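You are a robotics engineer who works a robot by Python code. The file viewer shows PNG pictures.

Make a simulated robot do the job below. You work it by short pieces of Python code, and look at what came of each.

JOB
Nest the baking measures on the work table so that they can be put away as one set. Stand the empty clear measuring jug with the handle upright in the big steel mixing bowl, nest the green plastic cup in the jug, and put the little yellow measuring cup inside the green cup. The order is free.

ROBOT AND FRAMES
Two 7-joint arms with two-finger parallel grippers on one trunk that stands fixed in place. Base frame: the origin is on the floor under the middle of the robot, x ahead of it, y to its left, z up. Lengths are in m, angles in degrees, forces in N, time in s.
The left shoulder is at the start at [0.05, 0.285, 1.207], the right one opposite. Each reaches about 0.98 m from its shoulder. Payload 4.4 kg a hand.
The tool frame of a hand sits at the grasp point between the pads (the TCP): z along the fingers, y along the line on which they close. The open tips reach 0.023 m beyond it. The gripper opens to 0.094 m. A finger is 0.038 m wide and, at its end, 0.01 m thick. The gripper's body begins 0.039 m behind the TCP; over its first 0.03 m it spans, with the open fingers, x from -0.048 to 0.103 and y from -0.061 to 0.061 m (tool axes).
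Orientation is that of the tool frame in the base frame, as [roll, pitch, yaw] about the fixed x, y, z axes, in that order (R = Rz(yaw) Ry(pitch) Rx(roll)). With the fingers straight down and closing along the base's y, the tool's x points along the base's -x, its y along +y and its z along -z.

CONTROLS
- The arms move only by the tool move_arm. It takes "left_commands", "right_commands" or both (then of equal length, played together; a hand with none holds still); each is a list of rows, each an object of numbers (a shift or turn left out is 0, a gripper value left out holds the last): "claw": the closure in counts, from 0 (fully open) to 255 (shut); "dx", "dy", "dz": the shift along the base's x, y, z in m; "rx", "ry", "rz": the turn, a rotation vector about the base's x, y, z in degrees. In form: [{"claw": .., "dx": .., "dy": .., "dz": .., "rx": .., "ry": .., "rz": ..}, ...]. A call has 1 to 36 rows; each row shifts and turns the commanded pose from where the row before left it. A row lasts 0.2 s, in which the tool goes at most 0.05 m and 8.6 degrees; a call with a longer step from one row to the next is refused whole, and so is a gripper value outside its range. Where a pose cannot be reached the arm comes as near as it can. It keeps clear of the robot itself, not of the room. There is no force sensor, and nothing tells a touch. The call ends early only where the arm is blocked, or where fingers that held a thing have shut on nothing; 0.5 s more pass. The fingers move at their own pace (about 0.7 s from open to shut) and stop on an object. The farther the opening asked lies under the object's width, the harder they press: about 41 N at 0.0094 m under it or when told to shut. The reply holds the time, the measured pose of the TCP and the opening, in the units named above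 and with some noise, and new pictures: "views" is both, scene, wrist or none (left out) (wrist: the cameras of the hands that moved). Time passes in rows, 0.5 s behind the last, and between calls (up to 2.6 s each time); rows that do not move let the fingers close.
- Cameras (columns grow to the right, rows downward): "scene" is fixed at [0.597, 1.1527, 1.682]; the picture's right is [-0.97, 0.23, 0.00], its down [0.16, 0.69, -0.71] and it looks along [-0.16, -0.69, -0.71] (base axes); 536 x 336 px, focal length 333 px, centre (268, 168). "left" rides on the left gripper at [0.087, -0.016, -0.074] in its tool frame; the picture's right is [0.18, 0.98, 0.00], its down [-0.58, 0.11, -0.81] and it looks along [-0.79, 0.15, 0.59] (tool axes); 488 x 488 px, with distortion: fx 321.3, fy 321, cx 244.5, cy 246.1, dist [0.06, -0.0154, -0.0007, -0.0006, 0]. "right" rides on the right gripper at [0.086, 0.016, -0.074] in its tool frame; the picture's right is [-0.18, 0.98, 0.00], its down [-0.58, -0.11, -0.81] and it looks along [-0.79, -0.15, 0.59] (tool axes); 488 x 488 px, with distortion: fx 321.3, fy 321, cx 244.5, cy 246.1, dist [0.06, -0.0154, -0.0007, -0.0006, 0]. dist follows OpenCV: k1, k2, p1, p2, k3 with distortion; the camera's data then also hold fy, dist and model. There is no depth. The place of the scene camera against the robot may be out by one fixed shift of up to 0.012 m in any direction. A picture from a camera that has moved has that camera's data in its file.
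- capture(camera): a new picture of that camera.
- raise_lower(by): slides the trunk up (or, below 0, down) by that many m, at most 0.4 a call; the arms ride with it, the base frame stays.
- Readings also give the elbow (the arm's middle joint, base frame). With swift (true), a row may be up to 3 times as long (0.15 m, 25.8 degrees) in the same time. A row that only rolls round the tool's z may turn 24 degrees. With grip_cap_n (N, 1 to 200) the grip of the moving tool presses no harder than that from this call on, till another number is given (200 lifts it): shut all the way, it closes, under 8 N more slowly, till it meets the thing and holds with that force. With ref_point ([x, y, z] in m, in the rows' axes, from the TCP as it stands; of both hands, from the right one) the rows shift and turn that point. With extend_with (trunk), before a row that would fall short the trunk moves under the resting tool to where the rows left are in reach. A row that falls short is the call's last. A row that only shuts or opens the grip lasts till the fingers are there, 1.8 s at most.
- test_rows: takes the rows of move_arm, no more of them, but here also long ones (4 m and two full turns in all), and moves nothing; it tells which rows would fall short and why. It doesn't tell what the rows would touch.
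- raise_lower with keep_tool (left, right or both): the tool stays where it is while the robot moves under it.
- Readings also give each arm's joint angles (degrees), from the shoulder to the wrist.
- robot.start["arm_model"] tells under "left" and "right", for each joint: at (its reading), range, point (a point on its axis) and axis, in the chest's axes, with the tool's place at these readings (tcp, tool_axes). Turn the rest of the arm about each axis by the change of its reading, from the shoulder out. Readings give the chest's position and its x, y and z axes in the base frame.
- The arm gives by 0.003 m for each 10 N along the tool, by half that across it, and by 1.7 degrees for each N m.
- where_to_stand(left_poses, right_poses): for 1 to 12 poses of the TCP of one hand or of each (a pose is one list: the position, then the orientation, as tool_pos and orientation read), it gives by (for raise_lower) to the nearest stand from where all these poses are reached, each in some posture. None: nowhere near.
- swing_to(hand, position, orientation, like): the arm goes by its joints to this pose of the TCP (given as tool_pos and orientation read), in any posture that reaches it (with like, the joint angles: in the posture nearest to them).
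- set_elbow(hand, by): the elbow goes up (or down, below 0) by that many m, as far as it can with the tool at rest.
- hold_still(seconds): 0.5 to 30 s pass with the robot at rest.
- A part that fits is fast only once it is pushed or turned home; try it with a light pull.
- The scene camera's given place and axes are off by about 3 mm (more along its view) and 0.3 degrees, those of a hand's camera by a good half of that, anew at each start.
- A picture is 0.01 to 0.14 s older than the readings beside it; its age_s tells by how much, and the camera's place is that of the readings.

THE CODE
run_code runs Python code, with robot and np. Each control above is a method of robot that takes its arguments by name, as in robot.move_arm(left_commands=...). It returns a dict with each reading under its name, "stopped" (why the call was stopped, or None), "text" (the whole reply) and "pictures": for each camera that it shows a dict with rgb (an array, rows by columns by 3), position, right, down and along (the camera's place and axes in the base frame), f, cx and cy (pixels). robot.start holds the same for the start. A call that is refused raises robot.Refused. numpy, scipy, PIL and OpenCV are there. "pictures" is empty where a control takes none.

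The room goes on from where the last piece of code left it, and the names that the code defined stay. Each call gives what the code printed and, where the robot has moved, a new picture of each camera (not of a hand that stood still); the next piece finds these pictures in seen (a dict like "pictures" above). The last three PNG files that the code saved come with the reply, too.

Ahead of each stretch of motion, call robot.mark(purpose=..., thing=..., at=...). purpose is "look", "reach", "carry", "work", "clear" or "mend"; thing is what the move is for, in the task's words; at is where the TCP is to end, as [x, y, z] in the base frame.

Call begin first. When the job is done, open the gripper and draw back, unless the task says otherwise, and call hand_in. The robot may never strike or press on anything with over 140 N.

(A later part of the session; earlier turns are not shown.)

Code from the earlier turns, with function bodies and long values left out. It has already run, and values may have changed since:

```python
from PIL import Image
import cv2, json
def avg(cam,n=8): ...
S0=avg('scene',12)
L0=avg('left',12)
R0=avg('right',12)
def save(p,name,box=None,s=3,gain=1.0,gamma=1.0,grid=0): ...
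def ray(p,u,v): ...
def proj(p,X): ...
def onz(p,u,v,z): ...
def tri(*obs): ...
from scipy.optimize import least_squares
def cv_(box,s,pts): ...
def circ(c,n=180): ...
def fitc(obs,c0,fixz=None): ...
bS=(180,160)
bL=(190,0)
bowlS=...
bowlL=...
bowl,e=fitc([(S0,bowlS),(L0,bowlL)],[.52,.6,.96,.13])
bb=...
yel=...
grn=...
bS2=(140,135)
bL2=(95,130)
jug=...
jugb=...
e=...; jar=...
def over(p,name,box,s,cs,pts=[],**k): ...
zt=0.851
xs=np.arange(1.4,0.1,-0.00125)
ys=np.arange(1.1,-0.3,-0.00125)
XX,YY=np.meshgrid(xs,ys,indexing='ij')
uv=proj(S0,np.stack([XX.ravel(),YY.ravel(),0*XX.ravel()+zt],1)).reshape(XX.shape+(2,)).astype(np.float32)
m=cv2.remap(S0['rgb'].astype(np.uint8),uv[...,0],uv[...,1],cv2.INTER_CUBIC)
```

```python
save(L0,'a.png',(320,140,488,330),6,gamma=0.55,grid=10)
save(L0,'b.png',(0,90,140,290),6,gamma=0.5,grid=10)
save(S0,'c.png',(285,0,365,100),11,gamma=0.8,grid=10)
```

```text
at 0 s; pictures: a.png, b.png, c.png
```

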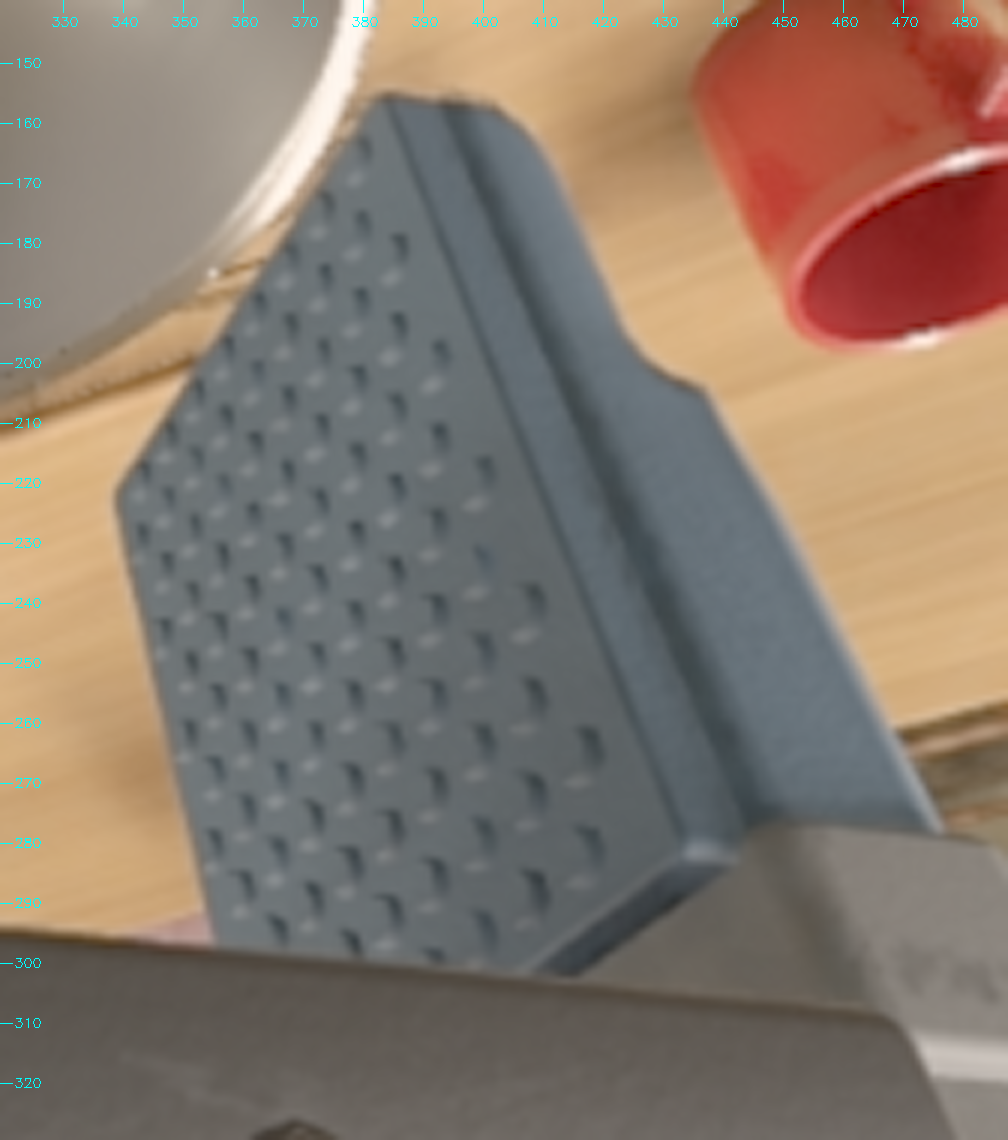

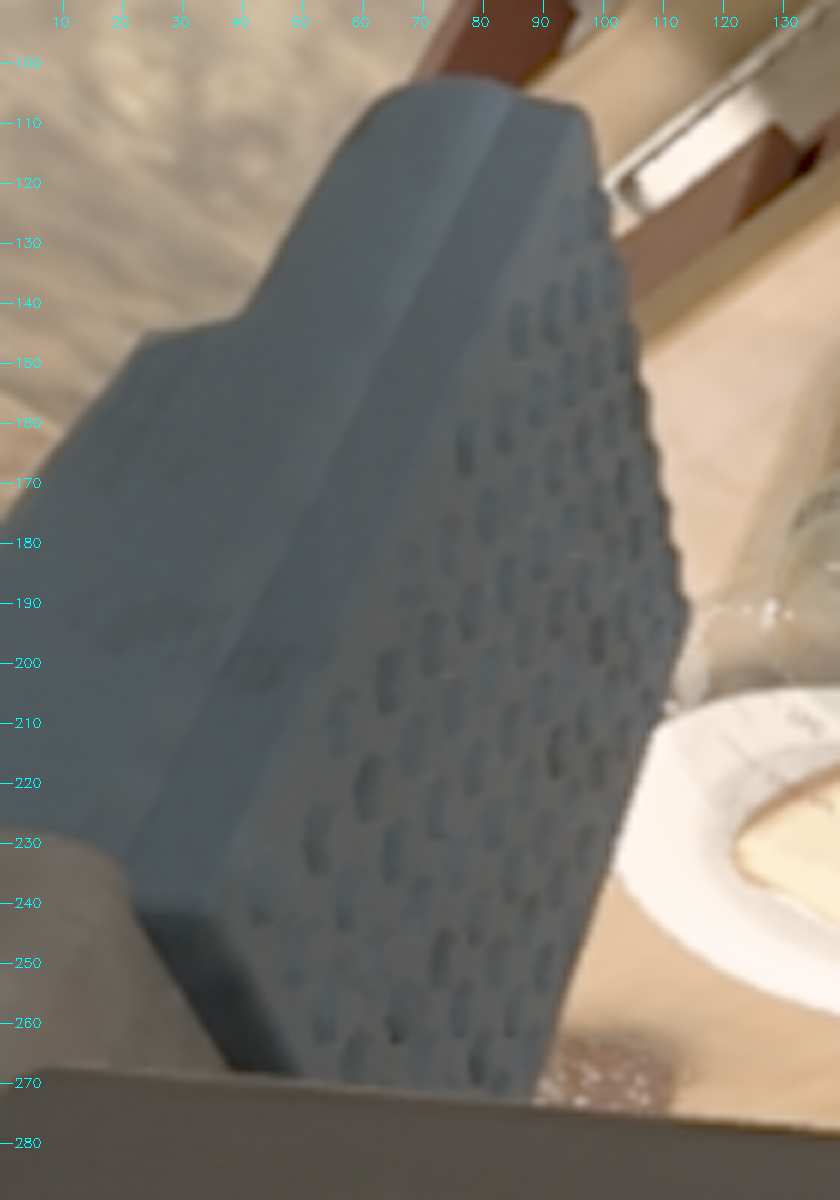

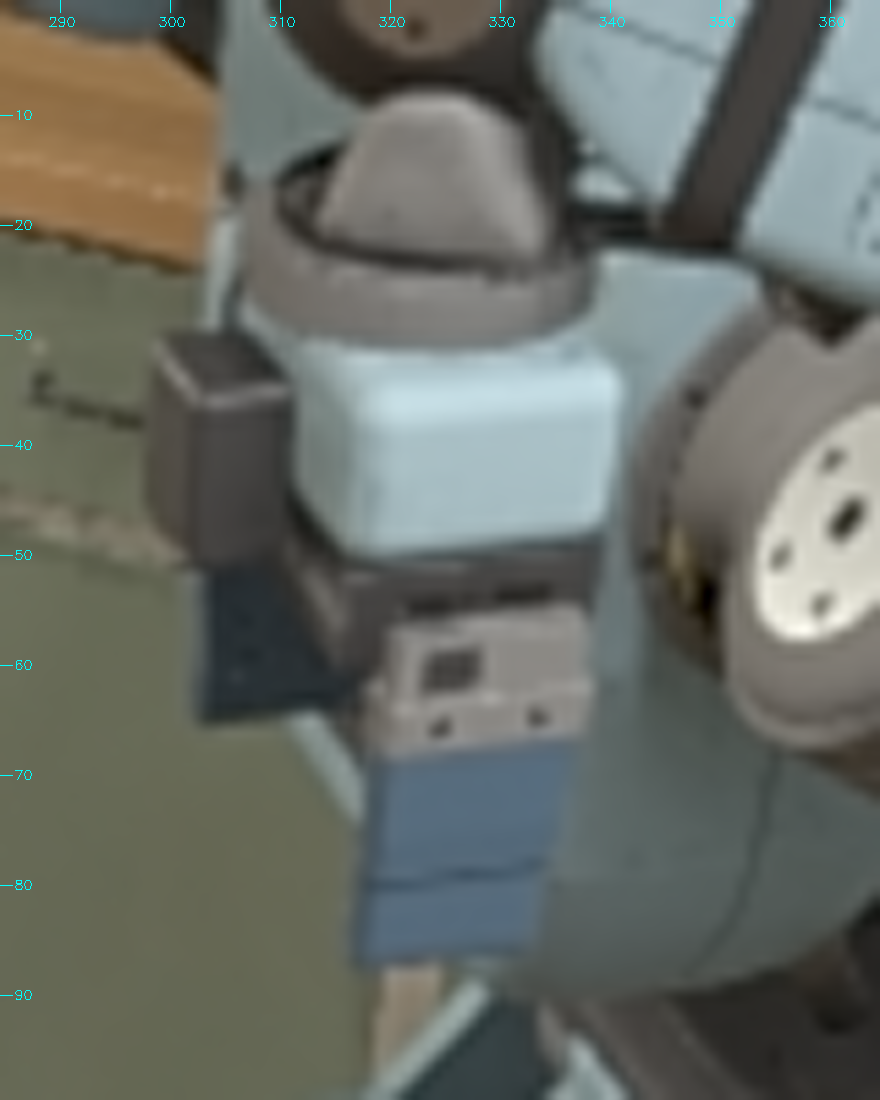

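```python
from scipy.spatial.transform import Rotation as Ro
st=robot.start
def Rm(o): return Ro.from_euler('xyz',o,degrees=True).as_matrix()
Rt=Rm(st['left_orientation']);pt=np.array(st['left_tool_pos'])
def tool_on(u,v,ax,val):
    o,d=ray(L0,u,v); o=Rt.T@(o-pt); d=Rt.T@d; return o+d*(val-o[ax])/d[ax]
for q in cv_((320,140),6,[(378,95),(114,497),(685,850)]): print('pad',tool_on(*q,1,0.047))
for q in cv_((320,140),6,[(385,95),(440,98),(495,105),(540,150),(625,335),(660,372),(703,390),(780,515),(940,828),(990,840),(738,852),(685,850)]): print('side',tool_on(*q,0,0.019))
for q in cv_((0,90),6,[(585,108),(690,610),(215,910)]): print('pad',tool_on(*q,1,-0.047))
for q in cv_((0,90),6,[(580,105),(520,90),(440,76),(375,102),(245,315),(148,333),(0,525),(130,905)]): print('side',tool_on(*q,0,0.019))
# handle
print('handle top outer',tri((S0,*cv_(bS2,12,[(205,510)])[0]),(L0,*cv_(bL2,8,[(730,860)])[0])))
print('handle low',tri((S0,*cv_(bS2,12,[(250,800)])[0]),(L0,*cv_(bL2,8,[(775,565)])[0])))
print('spout',onz(L0,*cv_(bL2,8,[(200,492)])[0],1.0),onz(L0,*cv_(bL2,8,[(268,492)])[0],1.0))
# cup bases
gb,e=fitc([(S0,cv_(bS,6,[(833,595),(850,630),(900,647),(940,635),(958,605)]))],[.32,.73,.852,.028],fixz=.852);print(gb,e)
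yb,e=fitc([(S0,cv_(bS,6,[(677,815),(695,847),(735,859),(775,845),(792,818)])),(L0,cv_(bL,4,[(918,295),(935,255),(975,218),(1015,203),(1040,208)]))],[.42,.81,.852,.028]);print(yb,e)
```

```text
pad [0.0219 0.047  0.0218]
pad [-0.0157  0.047   0.0218]
pad [ 0.0222  0.047  -0.0306]
side [0.019  0.0503 0.0262]
side [0.019  0.0542 0.0267]
side [0.019  0.0579 0.0269]
side [0.019  0.0598 0.0229]
side [0.019  0.0598 0.0067]
side [0.019  0.0609 0.0039]
side [0.019  0.0632 0.0029]
side [ 0.019   0.0642 -0.0062]
side [ 0.019   0.0643 -0.0256]
side [ 0.019   0.0667 -0.026 ]
side [ 0.019   0.0528 -0.0282]
side [ 0.019   0.0501 -0.0284]
pad [ 0.0289 -0.047   0.0116]
pad [-0.0043 -0.047   0.0123]
pad [ 0.028  -0.047  -0.0348]
side [ 0.019  -0.0526  0.0265]
side [ 0.019  -0.0557  0.0268]
side [ 0.019  -0.0597  0.0268]
side [ 0.019  -0.0619  0.0235]
side [ 0.019  -0.0621  0.0052]
side [ 0.019  -0.0654  0.0029]
side [ 0.019  -0.0662 -0.0104]
side [ 0.019  -0.0546 -0.0289]
handle top outer (array([0.751 , 0.4492, 0.9928]), [np.float64(0.006055372480693554), np.float64(0.006055372480693745)])
handle low (array([0.762 , 0.4485, 0.8843]), [np.float64(0.009363863373994148), np.float64(0.009363863373994082)])
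spout [0.6311 0.3441 1.    ] [0.6284 0.3574 1.    ]
[0.3225 0.726  0.852  0.0292] 0.20418093630794376
[0.4232 0.8102 0.8576 0.0245] 1.062194201367297
at 0 s; pictures: none, as the robot has not moved
```

```python
sil=[(S0,q) for q in cv_(bS,6,[(215,517),(260,552),(320,574),(385,581),(450,574),(520,548),(565,510)])]+[(L0,q) for q in cv_(bL,4,[(215,312),(270,268),(350,236),(450,223),(520,233),(560,252)])]
for z in np.arange(.857,.985,.01):
    rs=[np.hypot(*(onz(p,*q,z)[:2]-bowl[:2])) for p,q in sil]; print(round(z,3),round(min(rs[:7]),4),round(min(rs[7:]),4))
from scipy.spatial.transform import Slerp
Rdown=np.diag([-1.,1,-1])
def Rz(a): return Ro.from_euler('z',a,degrees=True).as_matrix()
def Rx(a): return Ro.from_euler('x',a,degrees=True).as_matrix()
def Ry(a): return Ro.from_euler('y',a,degrees=True).as_matrix()
def ori(yaw,tilt=0,pitch=0): # tilt>0: fingertips point toward the hand's +y
    return Rz(yaw)@Ry(pitch)@Rx(tilt)@Rdown
def claw(g): return float(np.clip(255*(1-g/0.094),0,255))
cmd={'p':np.array(st['left_tool_pos']),'R':Rm(st['left_orientation']),'g':0.094}
def plan(pts,R=None,g=None,v=0.2,blend=0.05,rspan=(0,1),gspan=(0,1),ta=0.6,td=0.8,w=35):
    P=[cmd['p']]+[np.array(q,float) for q in pts]
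    C=[P[0]]
    for i in range(1,len(P)-1):
        a,b,c=P[i-1],P[i],P[i+1]; bl=blend[i-1] if np.ndim(blend) else blend
        la,lc=np.linalg.norm(a-b),np.linalg.norm(c-b)
        s=b+(a-b)/la*min(bl,la*(1 if i==1 else .5)); e=b+(c-b)/lc*min(bl,lc*(1 if i==len(P)-2 else .5))
        for t in np.linspace(0,1,20): C.append((1-t)**2*s+2*t*(1-t)*b+t*t*e)
    C.append(P[-1]);C=np.array(C)
    S=np.r_[0,np.cumsum(np.linalg.norm(np.diff(C,axis=0),axis=1)+1e-9)];Lh=S[-1]
    R=cmd['R'] if R is None else R
    rv=Ro.from_matrix(R@cmd['R'].T).as_rotvec(degrees=True)
    n=max(3,int(np.ceil((Lh/v+(ta+td)/2)/0.2)))
    while True:
        T=n*.2;t=np.linspace(0,T,n*20+1)
        sm=lambda x:0.5-0.5*np.cos(np.pi*np.clip(x,0,1))
        vel=sm(t/ta)*sm((T-t)/td);u=np.r_[0,np.cumsum((vel[1:]+vel[:-1])/2)];u=(u/u[-1])[::20]
        X=np.stack([np.interp(u*Lh,S,C[:,k]) for k in range(3)],1)
        fr=np.clip((u-rspan[0])/(rspan[1]-rspan[0]),0,1)
        if rspan!=(0,1): fr=sm(fr)
        if np.max(np.diff(fr))*np.linalg.norm(rv)<=w*.2 and np.max(np.linalg.norm(np.diff(X,axis=0),axis=1))<0.0495: break
        n+=1
    rows=[]
    for i in range(n):
        d=X[i+1]-X[i];r=rv*(fr[i+1]-fr[i])
        row=dict(dx=float(d[0]),dy=float(d[1]),dz=float(d[2]),rx=float(r[0]),ry=float(r[1]),rz=float(r[2]))
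        if g is not None and u[i+1]>gspan[0]:
            f=np.clip((u[i+1]-gspan[0])/max(1e-6,gspan[1]-gspan[0]),0,1); row['claw']=claw(cmd['g']+(g-cmd['g'])*f)
        rows.append(row)
    return rows,dict(p=P[-1],R=R,g=cmd['g'] if g is None else g)
def rep(r):
    print('stopped',r['stopped'],'t',r['clock'],'pos',r['left_tool_pos'],'ori',r['left_orientation'],'gap',r['left_finger_gap'],'\n joints',r['left_joint angles'],'elbow',r['left_elbow'],'chest',r['chest position'])
    print(' err mm',(np.array(r['left_tool_pos'])-cmd['p'])*1000,'deg',Ro.from_matrix(Rm(r['left_orientation'])@cmd['R'].T).as_rotvec(degrees=True))
def run(pl,**k):
    global last
    rows,end=pl
    last=robot.move_arm(left_commands=rows,**k); cmd.update(end); rep(last)
    if last['stopped']: print(last['text'])
    return last
def fakecam(p,R):
    q=dict(L0);A=R@Rt.T
    q['position']=np.array(p)+A@(L0['position']-pt)
    for k in('right','down','along'): q[k]=A@L0[k]
    return q
hd=np.array([[.689+r*.707,.383+r*.707,z] for r,z in [(.06,.985),(.07,.99),(.08,.99),(.09,.985),(.098,.97),(.098,.95),(.098,.93),(.098,.91),(.098,.885)]])
over(fakecam([.61,.42,1.11],ori(5)),'a.png',(0,0,488,320),2,[jug,jugb,jar,hd,bowl])
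pl=plan([[.61,.42,1.11]],ori(5),v=0.22)
print(len(pl[0]),robot.test_rows(left_commands=pl[0])['text'])
def eul(R): return list(Ro.from_matrix(R).as_euler('xyz',degrees=True))
print(robot.where_to_stand(left_poses=[[.68,.44,.987]+eul(ori(10,-4.7)),[.68,.44,1.15]+eul(ori(10,-4.7)),[.52,.655,1.15]+eul(ori(10,-4.7)),[.52,.655,.99]+eul(ori(10,-4.7)),[.688,.383,.955]+eul(ori(10)),[.423,.81,.92]+eul(ori(30)),[.32,.73,.935]+eul(ori(30))])['text'])
```

```text
0.857 0.074 0.0841
0.867 0.0797 0.0886
0.877 0.0855 0.0931
0.887 0.0913 0.0976
0.897 0.0971 0.1018
0.907 0.1013 0.1054
0.917 0.1055 0.1092
0.927 0.1098 0.113
0.937 0.1144 0.1169
0.947 0.1191 0.1209
0.957 0.1239 0.1249
0.967 0.1289 0.129
0.977 0.1336 0.1332
12 every row is in reach
by: 0.0
at 0 s; pictures: scene, a.png
```

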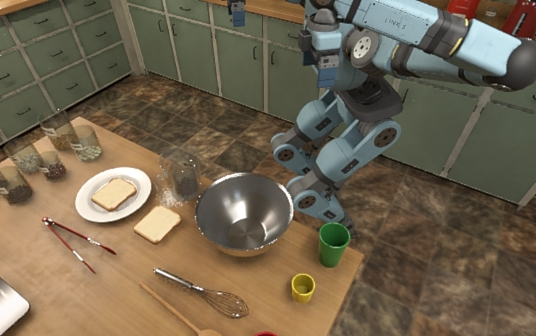

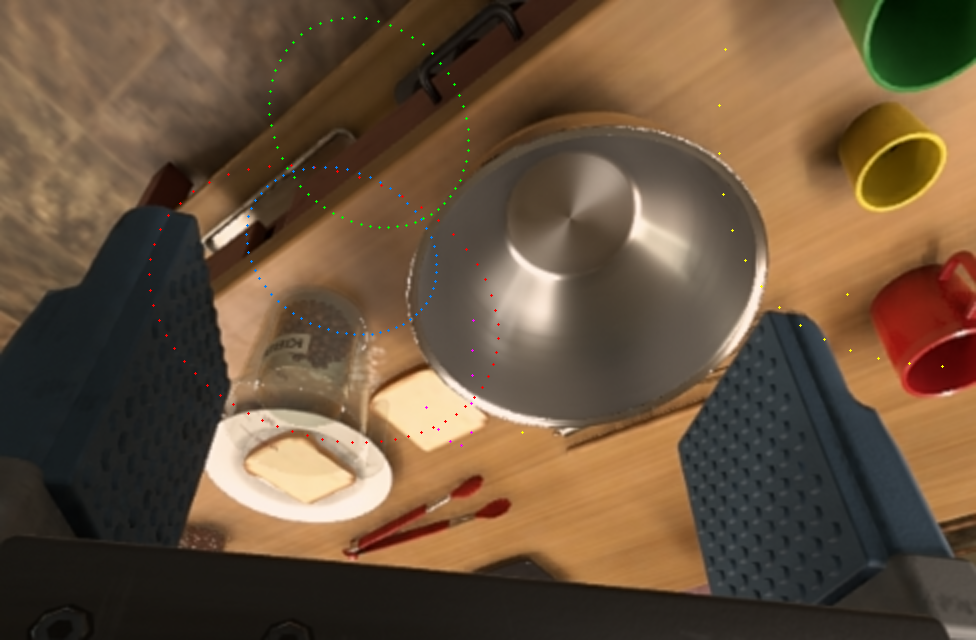

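```python
robot.mark(purpose='reach',thing='clear measuring jug',at=[0.689,0.441,0.987])
r=run(plan([[.612,.435,1.11]],ori(0,-4.7),g=0.08,v=0.22))
L1=avg('left',8)
over(L1,'a.png',(60,0,340,290),4,[jug,jugb,jar],gamma=.9,grid=20)
save(L1,'b.png',(60,0,340,290),4,gamma=.9,grid=20)
```

```text
stopped None t 2.9 pos [0.6112, 0.4361, 1.1112] ori [-175.7, 0.0, 179.7] gap 0.0802 
 joints [-42.1, 133.8, 27.5, 94.0, 126.4, -65.8, 21.6] elbow [0.2598, 0.5859, 1.415] chest [0.0002, 0.0001, 1.2064]
 err mm [-0.8  1.1  1.2] deg [ 0.4   -0.001 -0.3  ]
at 3 s; pictures: scene, left, a.png, b.png
```

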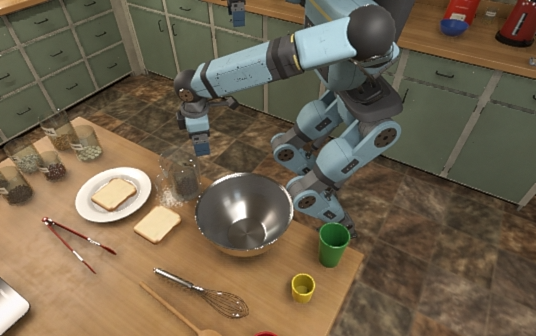

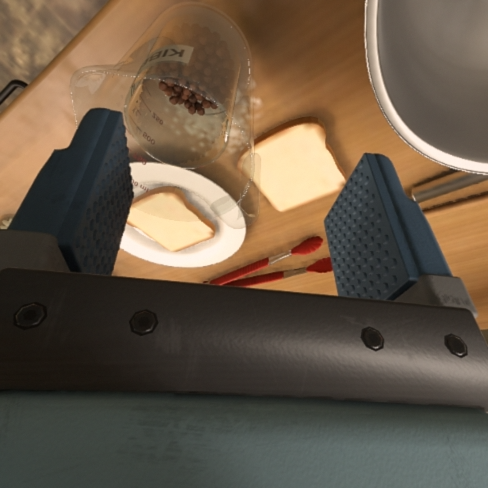

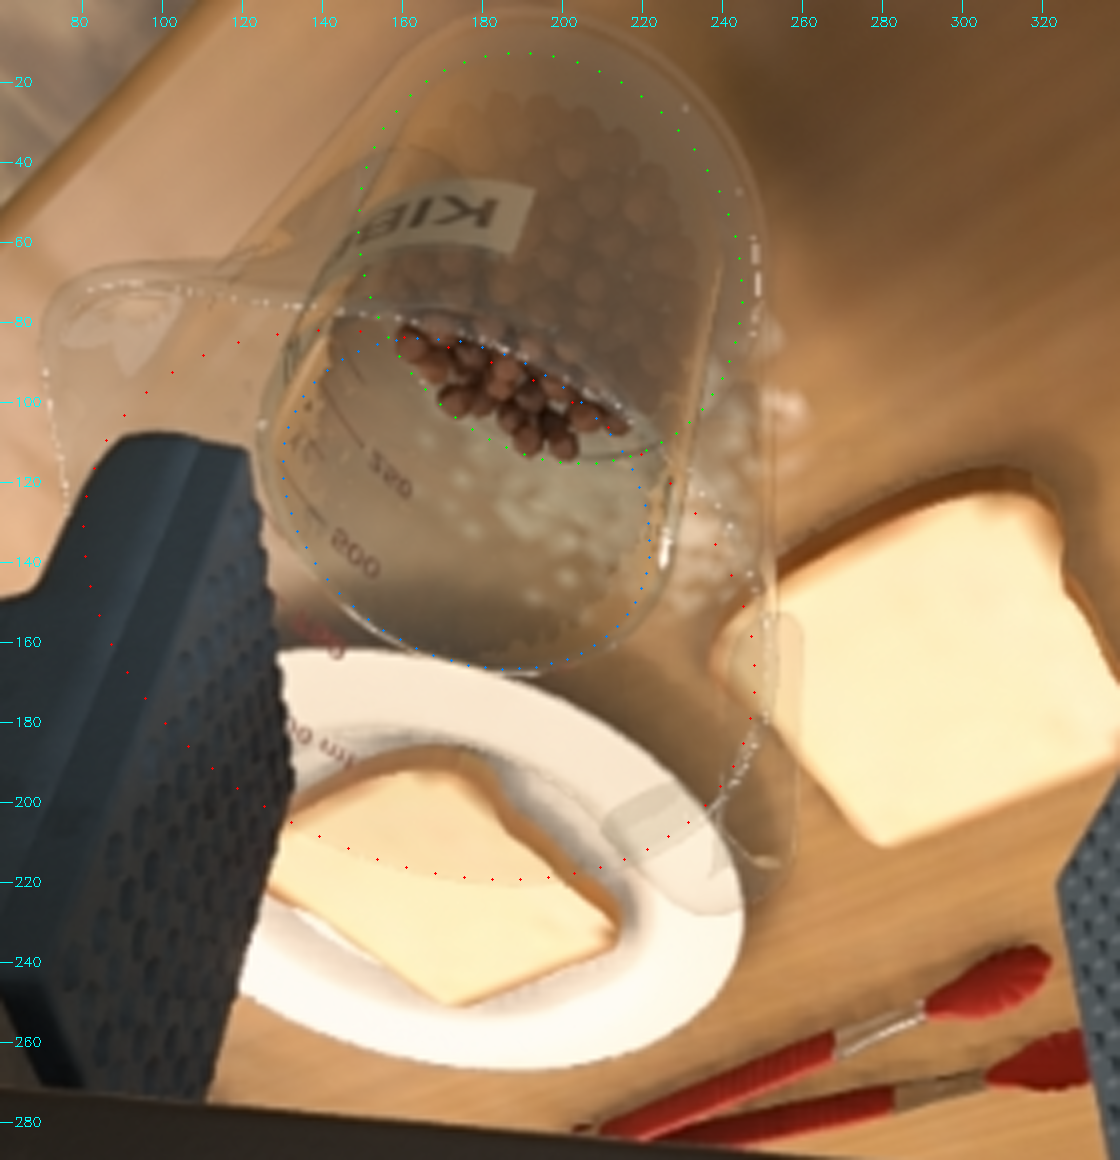

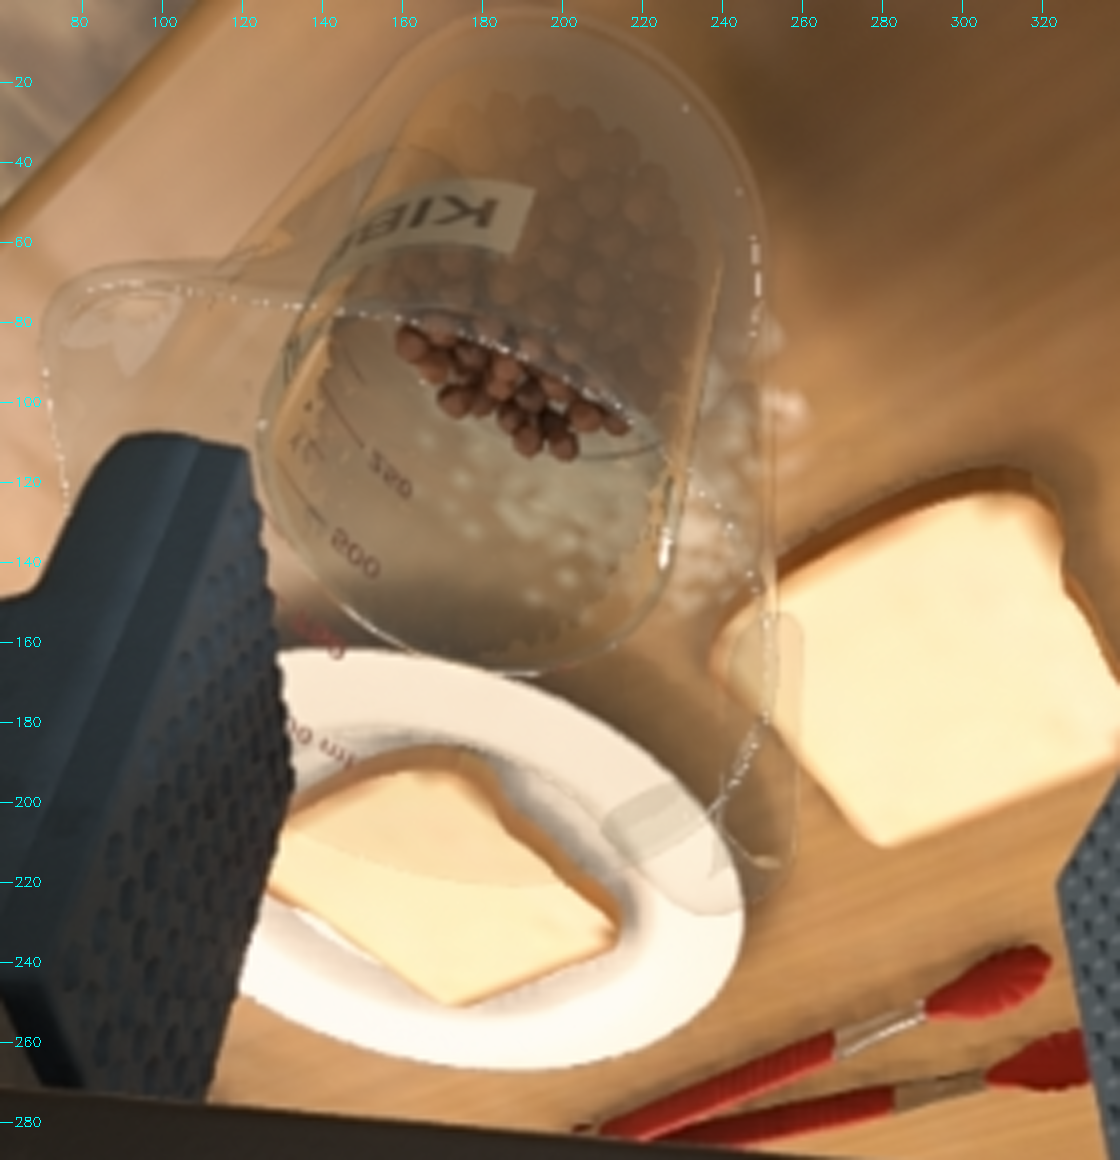

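```python
def avg(cam,n=8):
    ps=[robot.capture(camera=cam)['pictures'][cam] for i in range(n)]
    q=dict(ps[-1])
    for k in ('rgb','position','right','down','along'): q[k]=np.mean([np.array(p[k],float) for p in ps],0)
    q['sd']=np.std([p['position'] for p in ps],0)
    return q
L1=avg('left',16); S1=avg('scene',12); print(L1['position'],L1['sd'],seen['left']['position'])
b1=(60,0)
jugS=cv_(bS2,12,[(257,234),(222,305),(245,377),(281,413),(509,438),(653,368),(701,262),(400,452)])
jugL0=cv_(bL2,8,[(135,650),(160,720),(210,778),(400,852),(520,860),(630,835),(445,516)])
jugL1=cv_(b1,4,[(412,324),(470,340),(530,362),(600,402),(660,447),(700,492),(732,538),(755,585),(768,650),(764,725),(740,780),(700,822),(600,873),(520,886),(440,882),(360,860)])
jug,e=fitc([(S0,jugS),(L0,jugL0),(L1,jugL1)],jug);print('jug',jug,e)
print(fitc([(L0,jugL0),(L1,jugL1)],jug))
jarL0=cv_(bL2,8,[(272,520),(310,600),(400,655),(490,668),(570,650),(612,590),(590,520),(352,434),(400,424)])
jarL1=cv_(b1,4,[(256,425),(262,490),(295,555),(345,610),(395,645),(450,668),(520,678),(590,662),(645,618),(672,550),(660,470),(610,392),(530,335),(450,308),(400,304)])
jar,e=fitc([(S0,cv_(bS2,12,[(372,390),(420,335),(500,305),(590,325),(638,385),(600,465),(500,497),(410,468)])),(L0,jarL0),(L1,jarL1)],jar);print('jar',jar,e)
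print(fitc([(L0,jarL0),(L1,jarL1)],jar))
jbL0=cv_(bL2,8,[(330,200),(390,135),(490,108),(590,135),(670,200),(708,300)]);jbL1=cv_(b1,4,[(410,58),(460,15),(530,4),(610,25),(690,85),(745,170),(766,250)])
jugb,e=fitc([(S0,cv_(bS2,12,[(380,700),(440,775),(540,795),(650,765),(720,700),(735,640)])),(L0,jbL0),(L1,jbL1)],jugb);print('jugb',jugb,e)
print('bread corner',tri((L0,*cv_((190,0),4,[(95,902)])[0]),(L1,*cv_(b1,4,[(885,848)])[0])))
print('bread2 corner',tri((L0,*cv_(bL2,8,[(470,973)])[0]),(L1,*cv_(b1,4,[(455,1005)])[0])))
# handle in its vertical plane
def onplane(p,u,v,X0,n):
    o,d=ray(p,u,v);return o+d*((X0-o)@n)/(d@n)
sp=onz(L1,*cv_(b1,4,[(62,300)])[0],jug[2]); print('spout',sp,np.degrees(np.arctan2(*(sp-jug[:3])[1::-1])),np.linalg.norm(sp-jug[:3]))
h=onz(L1,*cv_(b1,4,[(655,800)])[0],jug[2]-.018); print('handle root',h,np.degrees(np.arctan2(*(h-jug[:3])[1::-1])))
for ang in (38,42):
  e_=np.array([np.cos(np.radians(ang)),np.sin(np.radians(ang)),0]);n_=np.array([-e_[1],e_[0],0])
  for q in cv_(bS2,12,[(270,455),(215,490),(180,550),(200,660),(235,770),(260,810)]):
    X=onplane(S0,*q,jug[:3],n_);print(ang,round((X-jug[:3])@e_,3),round(X[2],3))
  for q in cv_(b1,4,[(775,615),(760,900)]):
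    X=onplane(L1,*q,jug[:3],n_);print('L1',round((X-jug[:3])@e_,3),round(X[2],3))
over(L1,'a.png',(60,0,340,290),4,[jug,jugb,jar],gamma=.9,grid=20)
def enh(p,sig=12,k=3):
    q=dict(p);a=p['rgb'].astype(np.float32);b=cv2.GaussianBlur(a,(0,0),sig);q['rgb']=np.clip(b+(a-b)*k,0,255);return q
save(enh(L1,3,3),'b.png',(195,90,285,240),8,grid=10)
save(enh(S0,3,3),'c.png',(140,135,220,220),12,grid=10)
```

```text
[0.5238 0.4257 1.1861] [0. 0. 0.] [0.5238 0.4257 1.1861]
jug [0.6864 0.385  1.0014 0.0608] 0.7771625264982083
(array([0.6866, 0.385 , 1.0012, 0.0609]), np.float64(0.7321457188313402))
jar [0.6855 0.3824 0.9578 0.0402] 1.1821740310198674
(array([0.685 , 0.3825, 0.9584, 0.0403]), np.float64(0.790459142757645))
jugb [0.682  0.3852 0.8647 0.0511] 1.502783623082684
bread corner (array([0.8423, 0.5113, 0.8721]), [np.float64(0.0015400559904673594), np.float64(0.001540055990467364)])
bread2 corner (array([0.9014, 0.3741, 0.9274]), [np.float64(0.0012440102937639269), np.float64(0.0012440102937641443)])
spout [0.6343 0.3328 1.0014] -134.91967977951228 0.07382325144927232
handle root [0.7291 0.4287 0.9834] 45.64276335971544
38 0.067 0.993
38 0.084 0.994
38 0.097 0.984
38 0.101 0.948
38 0.102 0.907
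38 0.1 0.889
L1 0.118 0.843
L1 0.124 0.958
42 0.07 0.998
42 0.087 1.0
42 0.1 0.991
42 0.105 0.956
42 0.106 0.916
42 0.103 0.898
L1 0.106 0.862
L1 0.111 0.972
at 3 s; pictures: a.png, b.png, c.png
```

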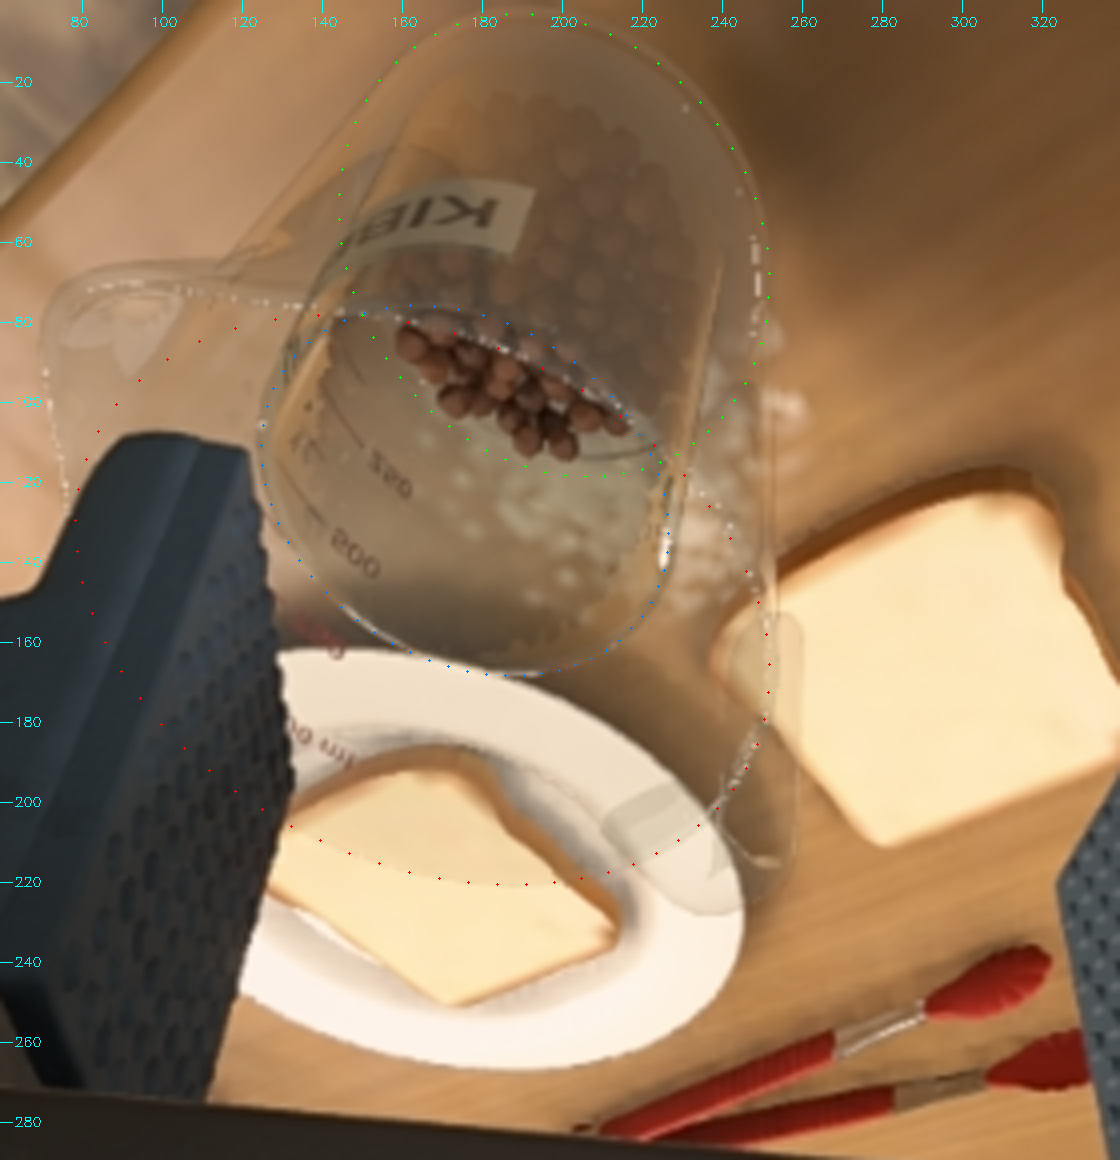

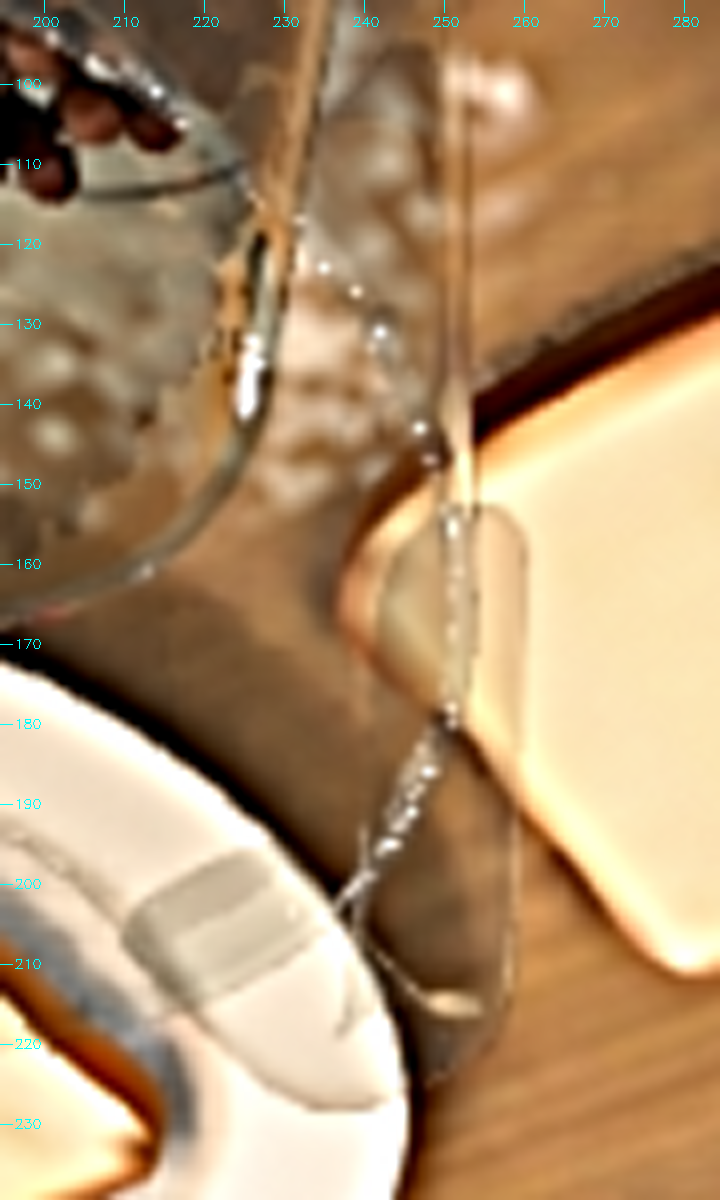

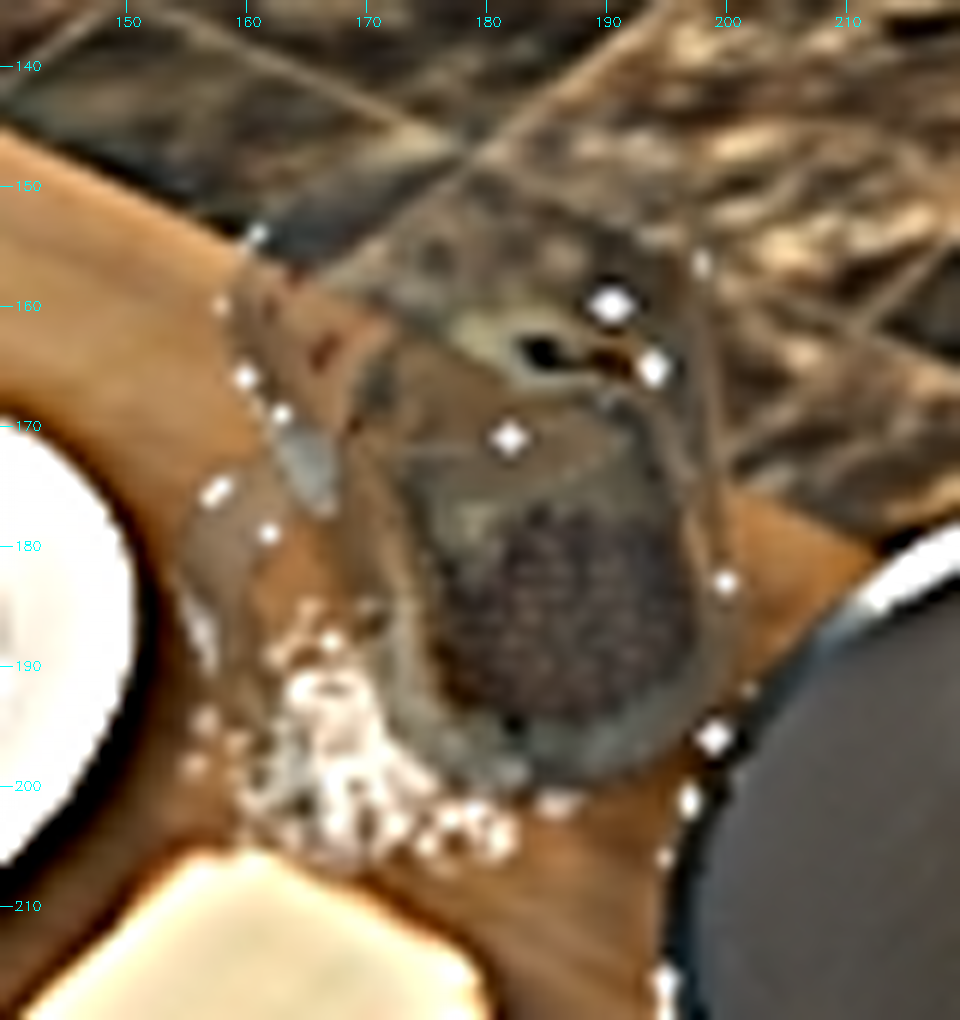

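```python
save(enh(L0,3,2.5),'a.png',(165,150,255,250),10,grid=10)
save(L1,'b.png',(220,0,488,300),4,grid=20)
save(S1,'c.png',(70,110,230,290),6,grid=10)
```

```text
at 3 s; pictures: a.png, b.png, c.png
```

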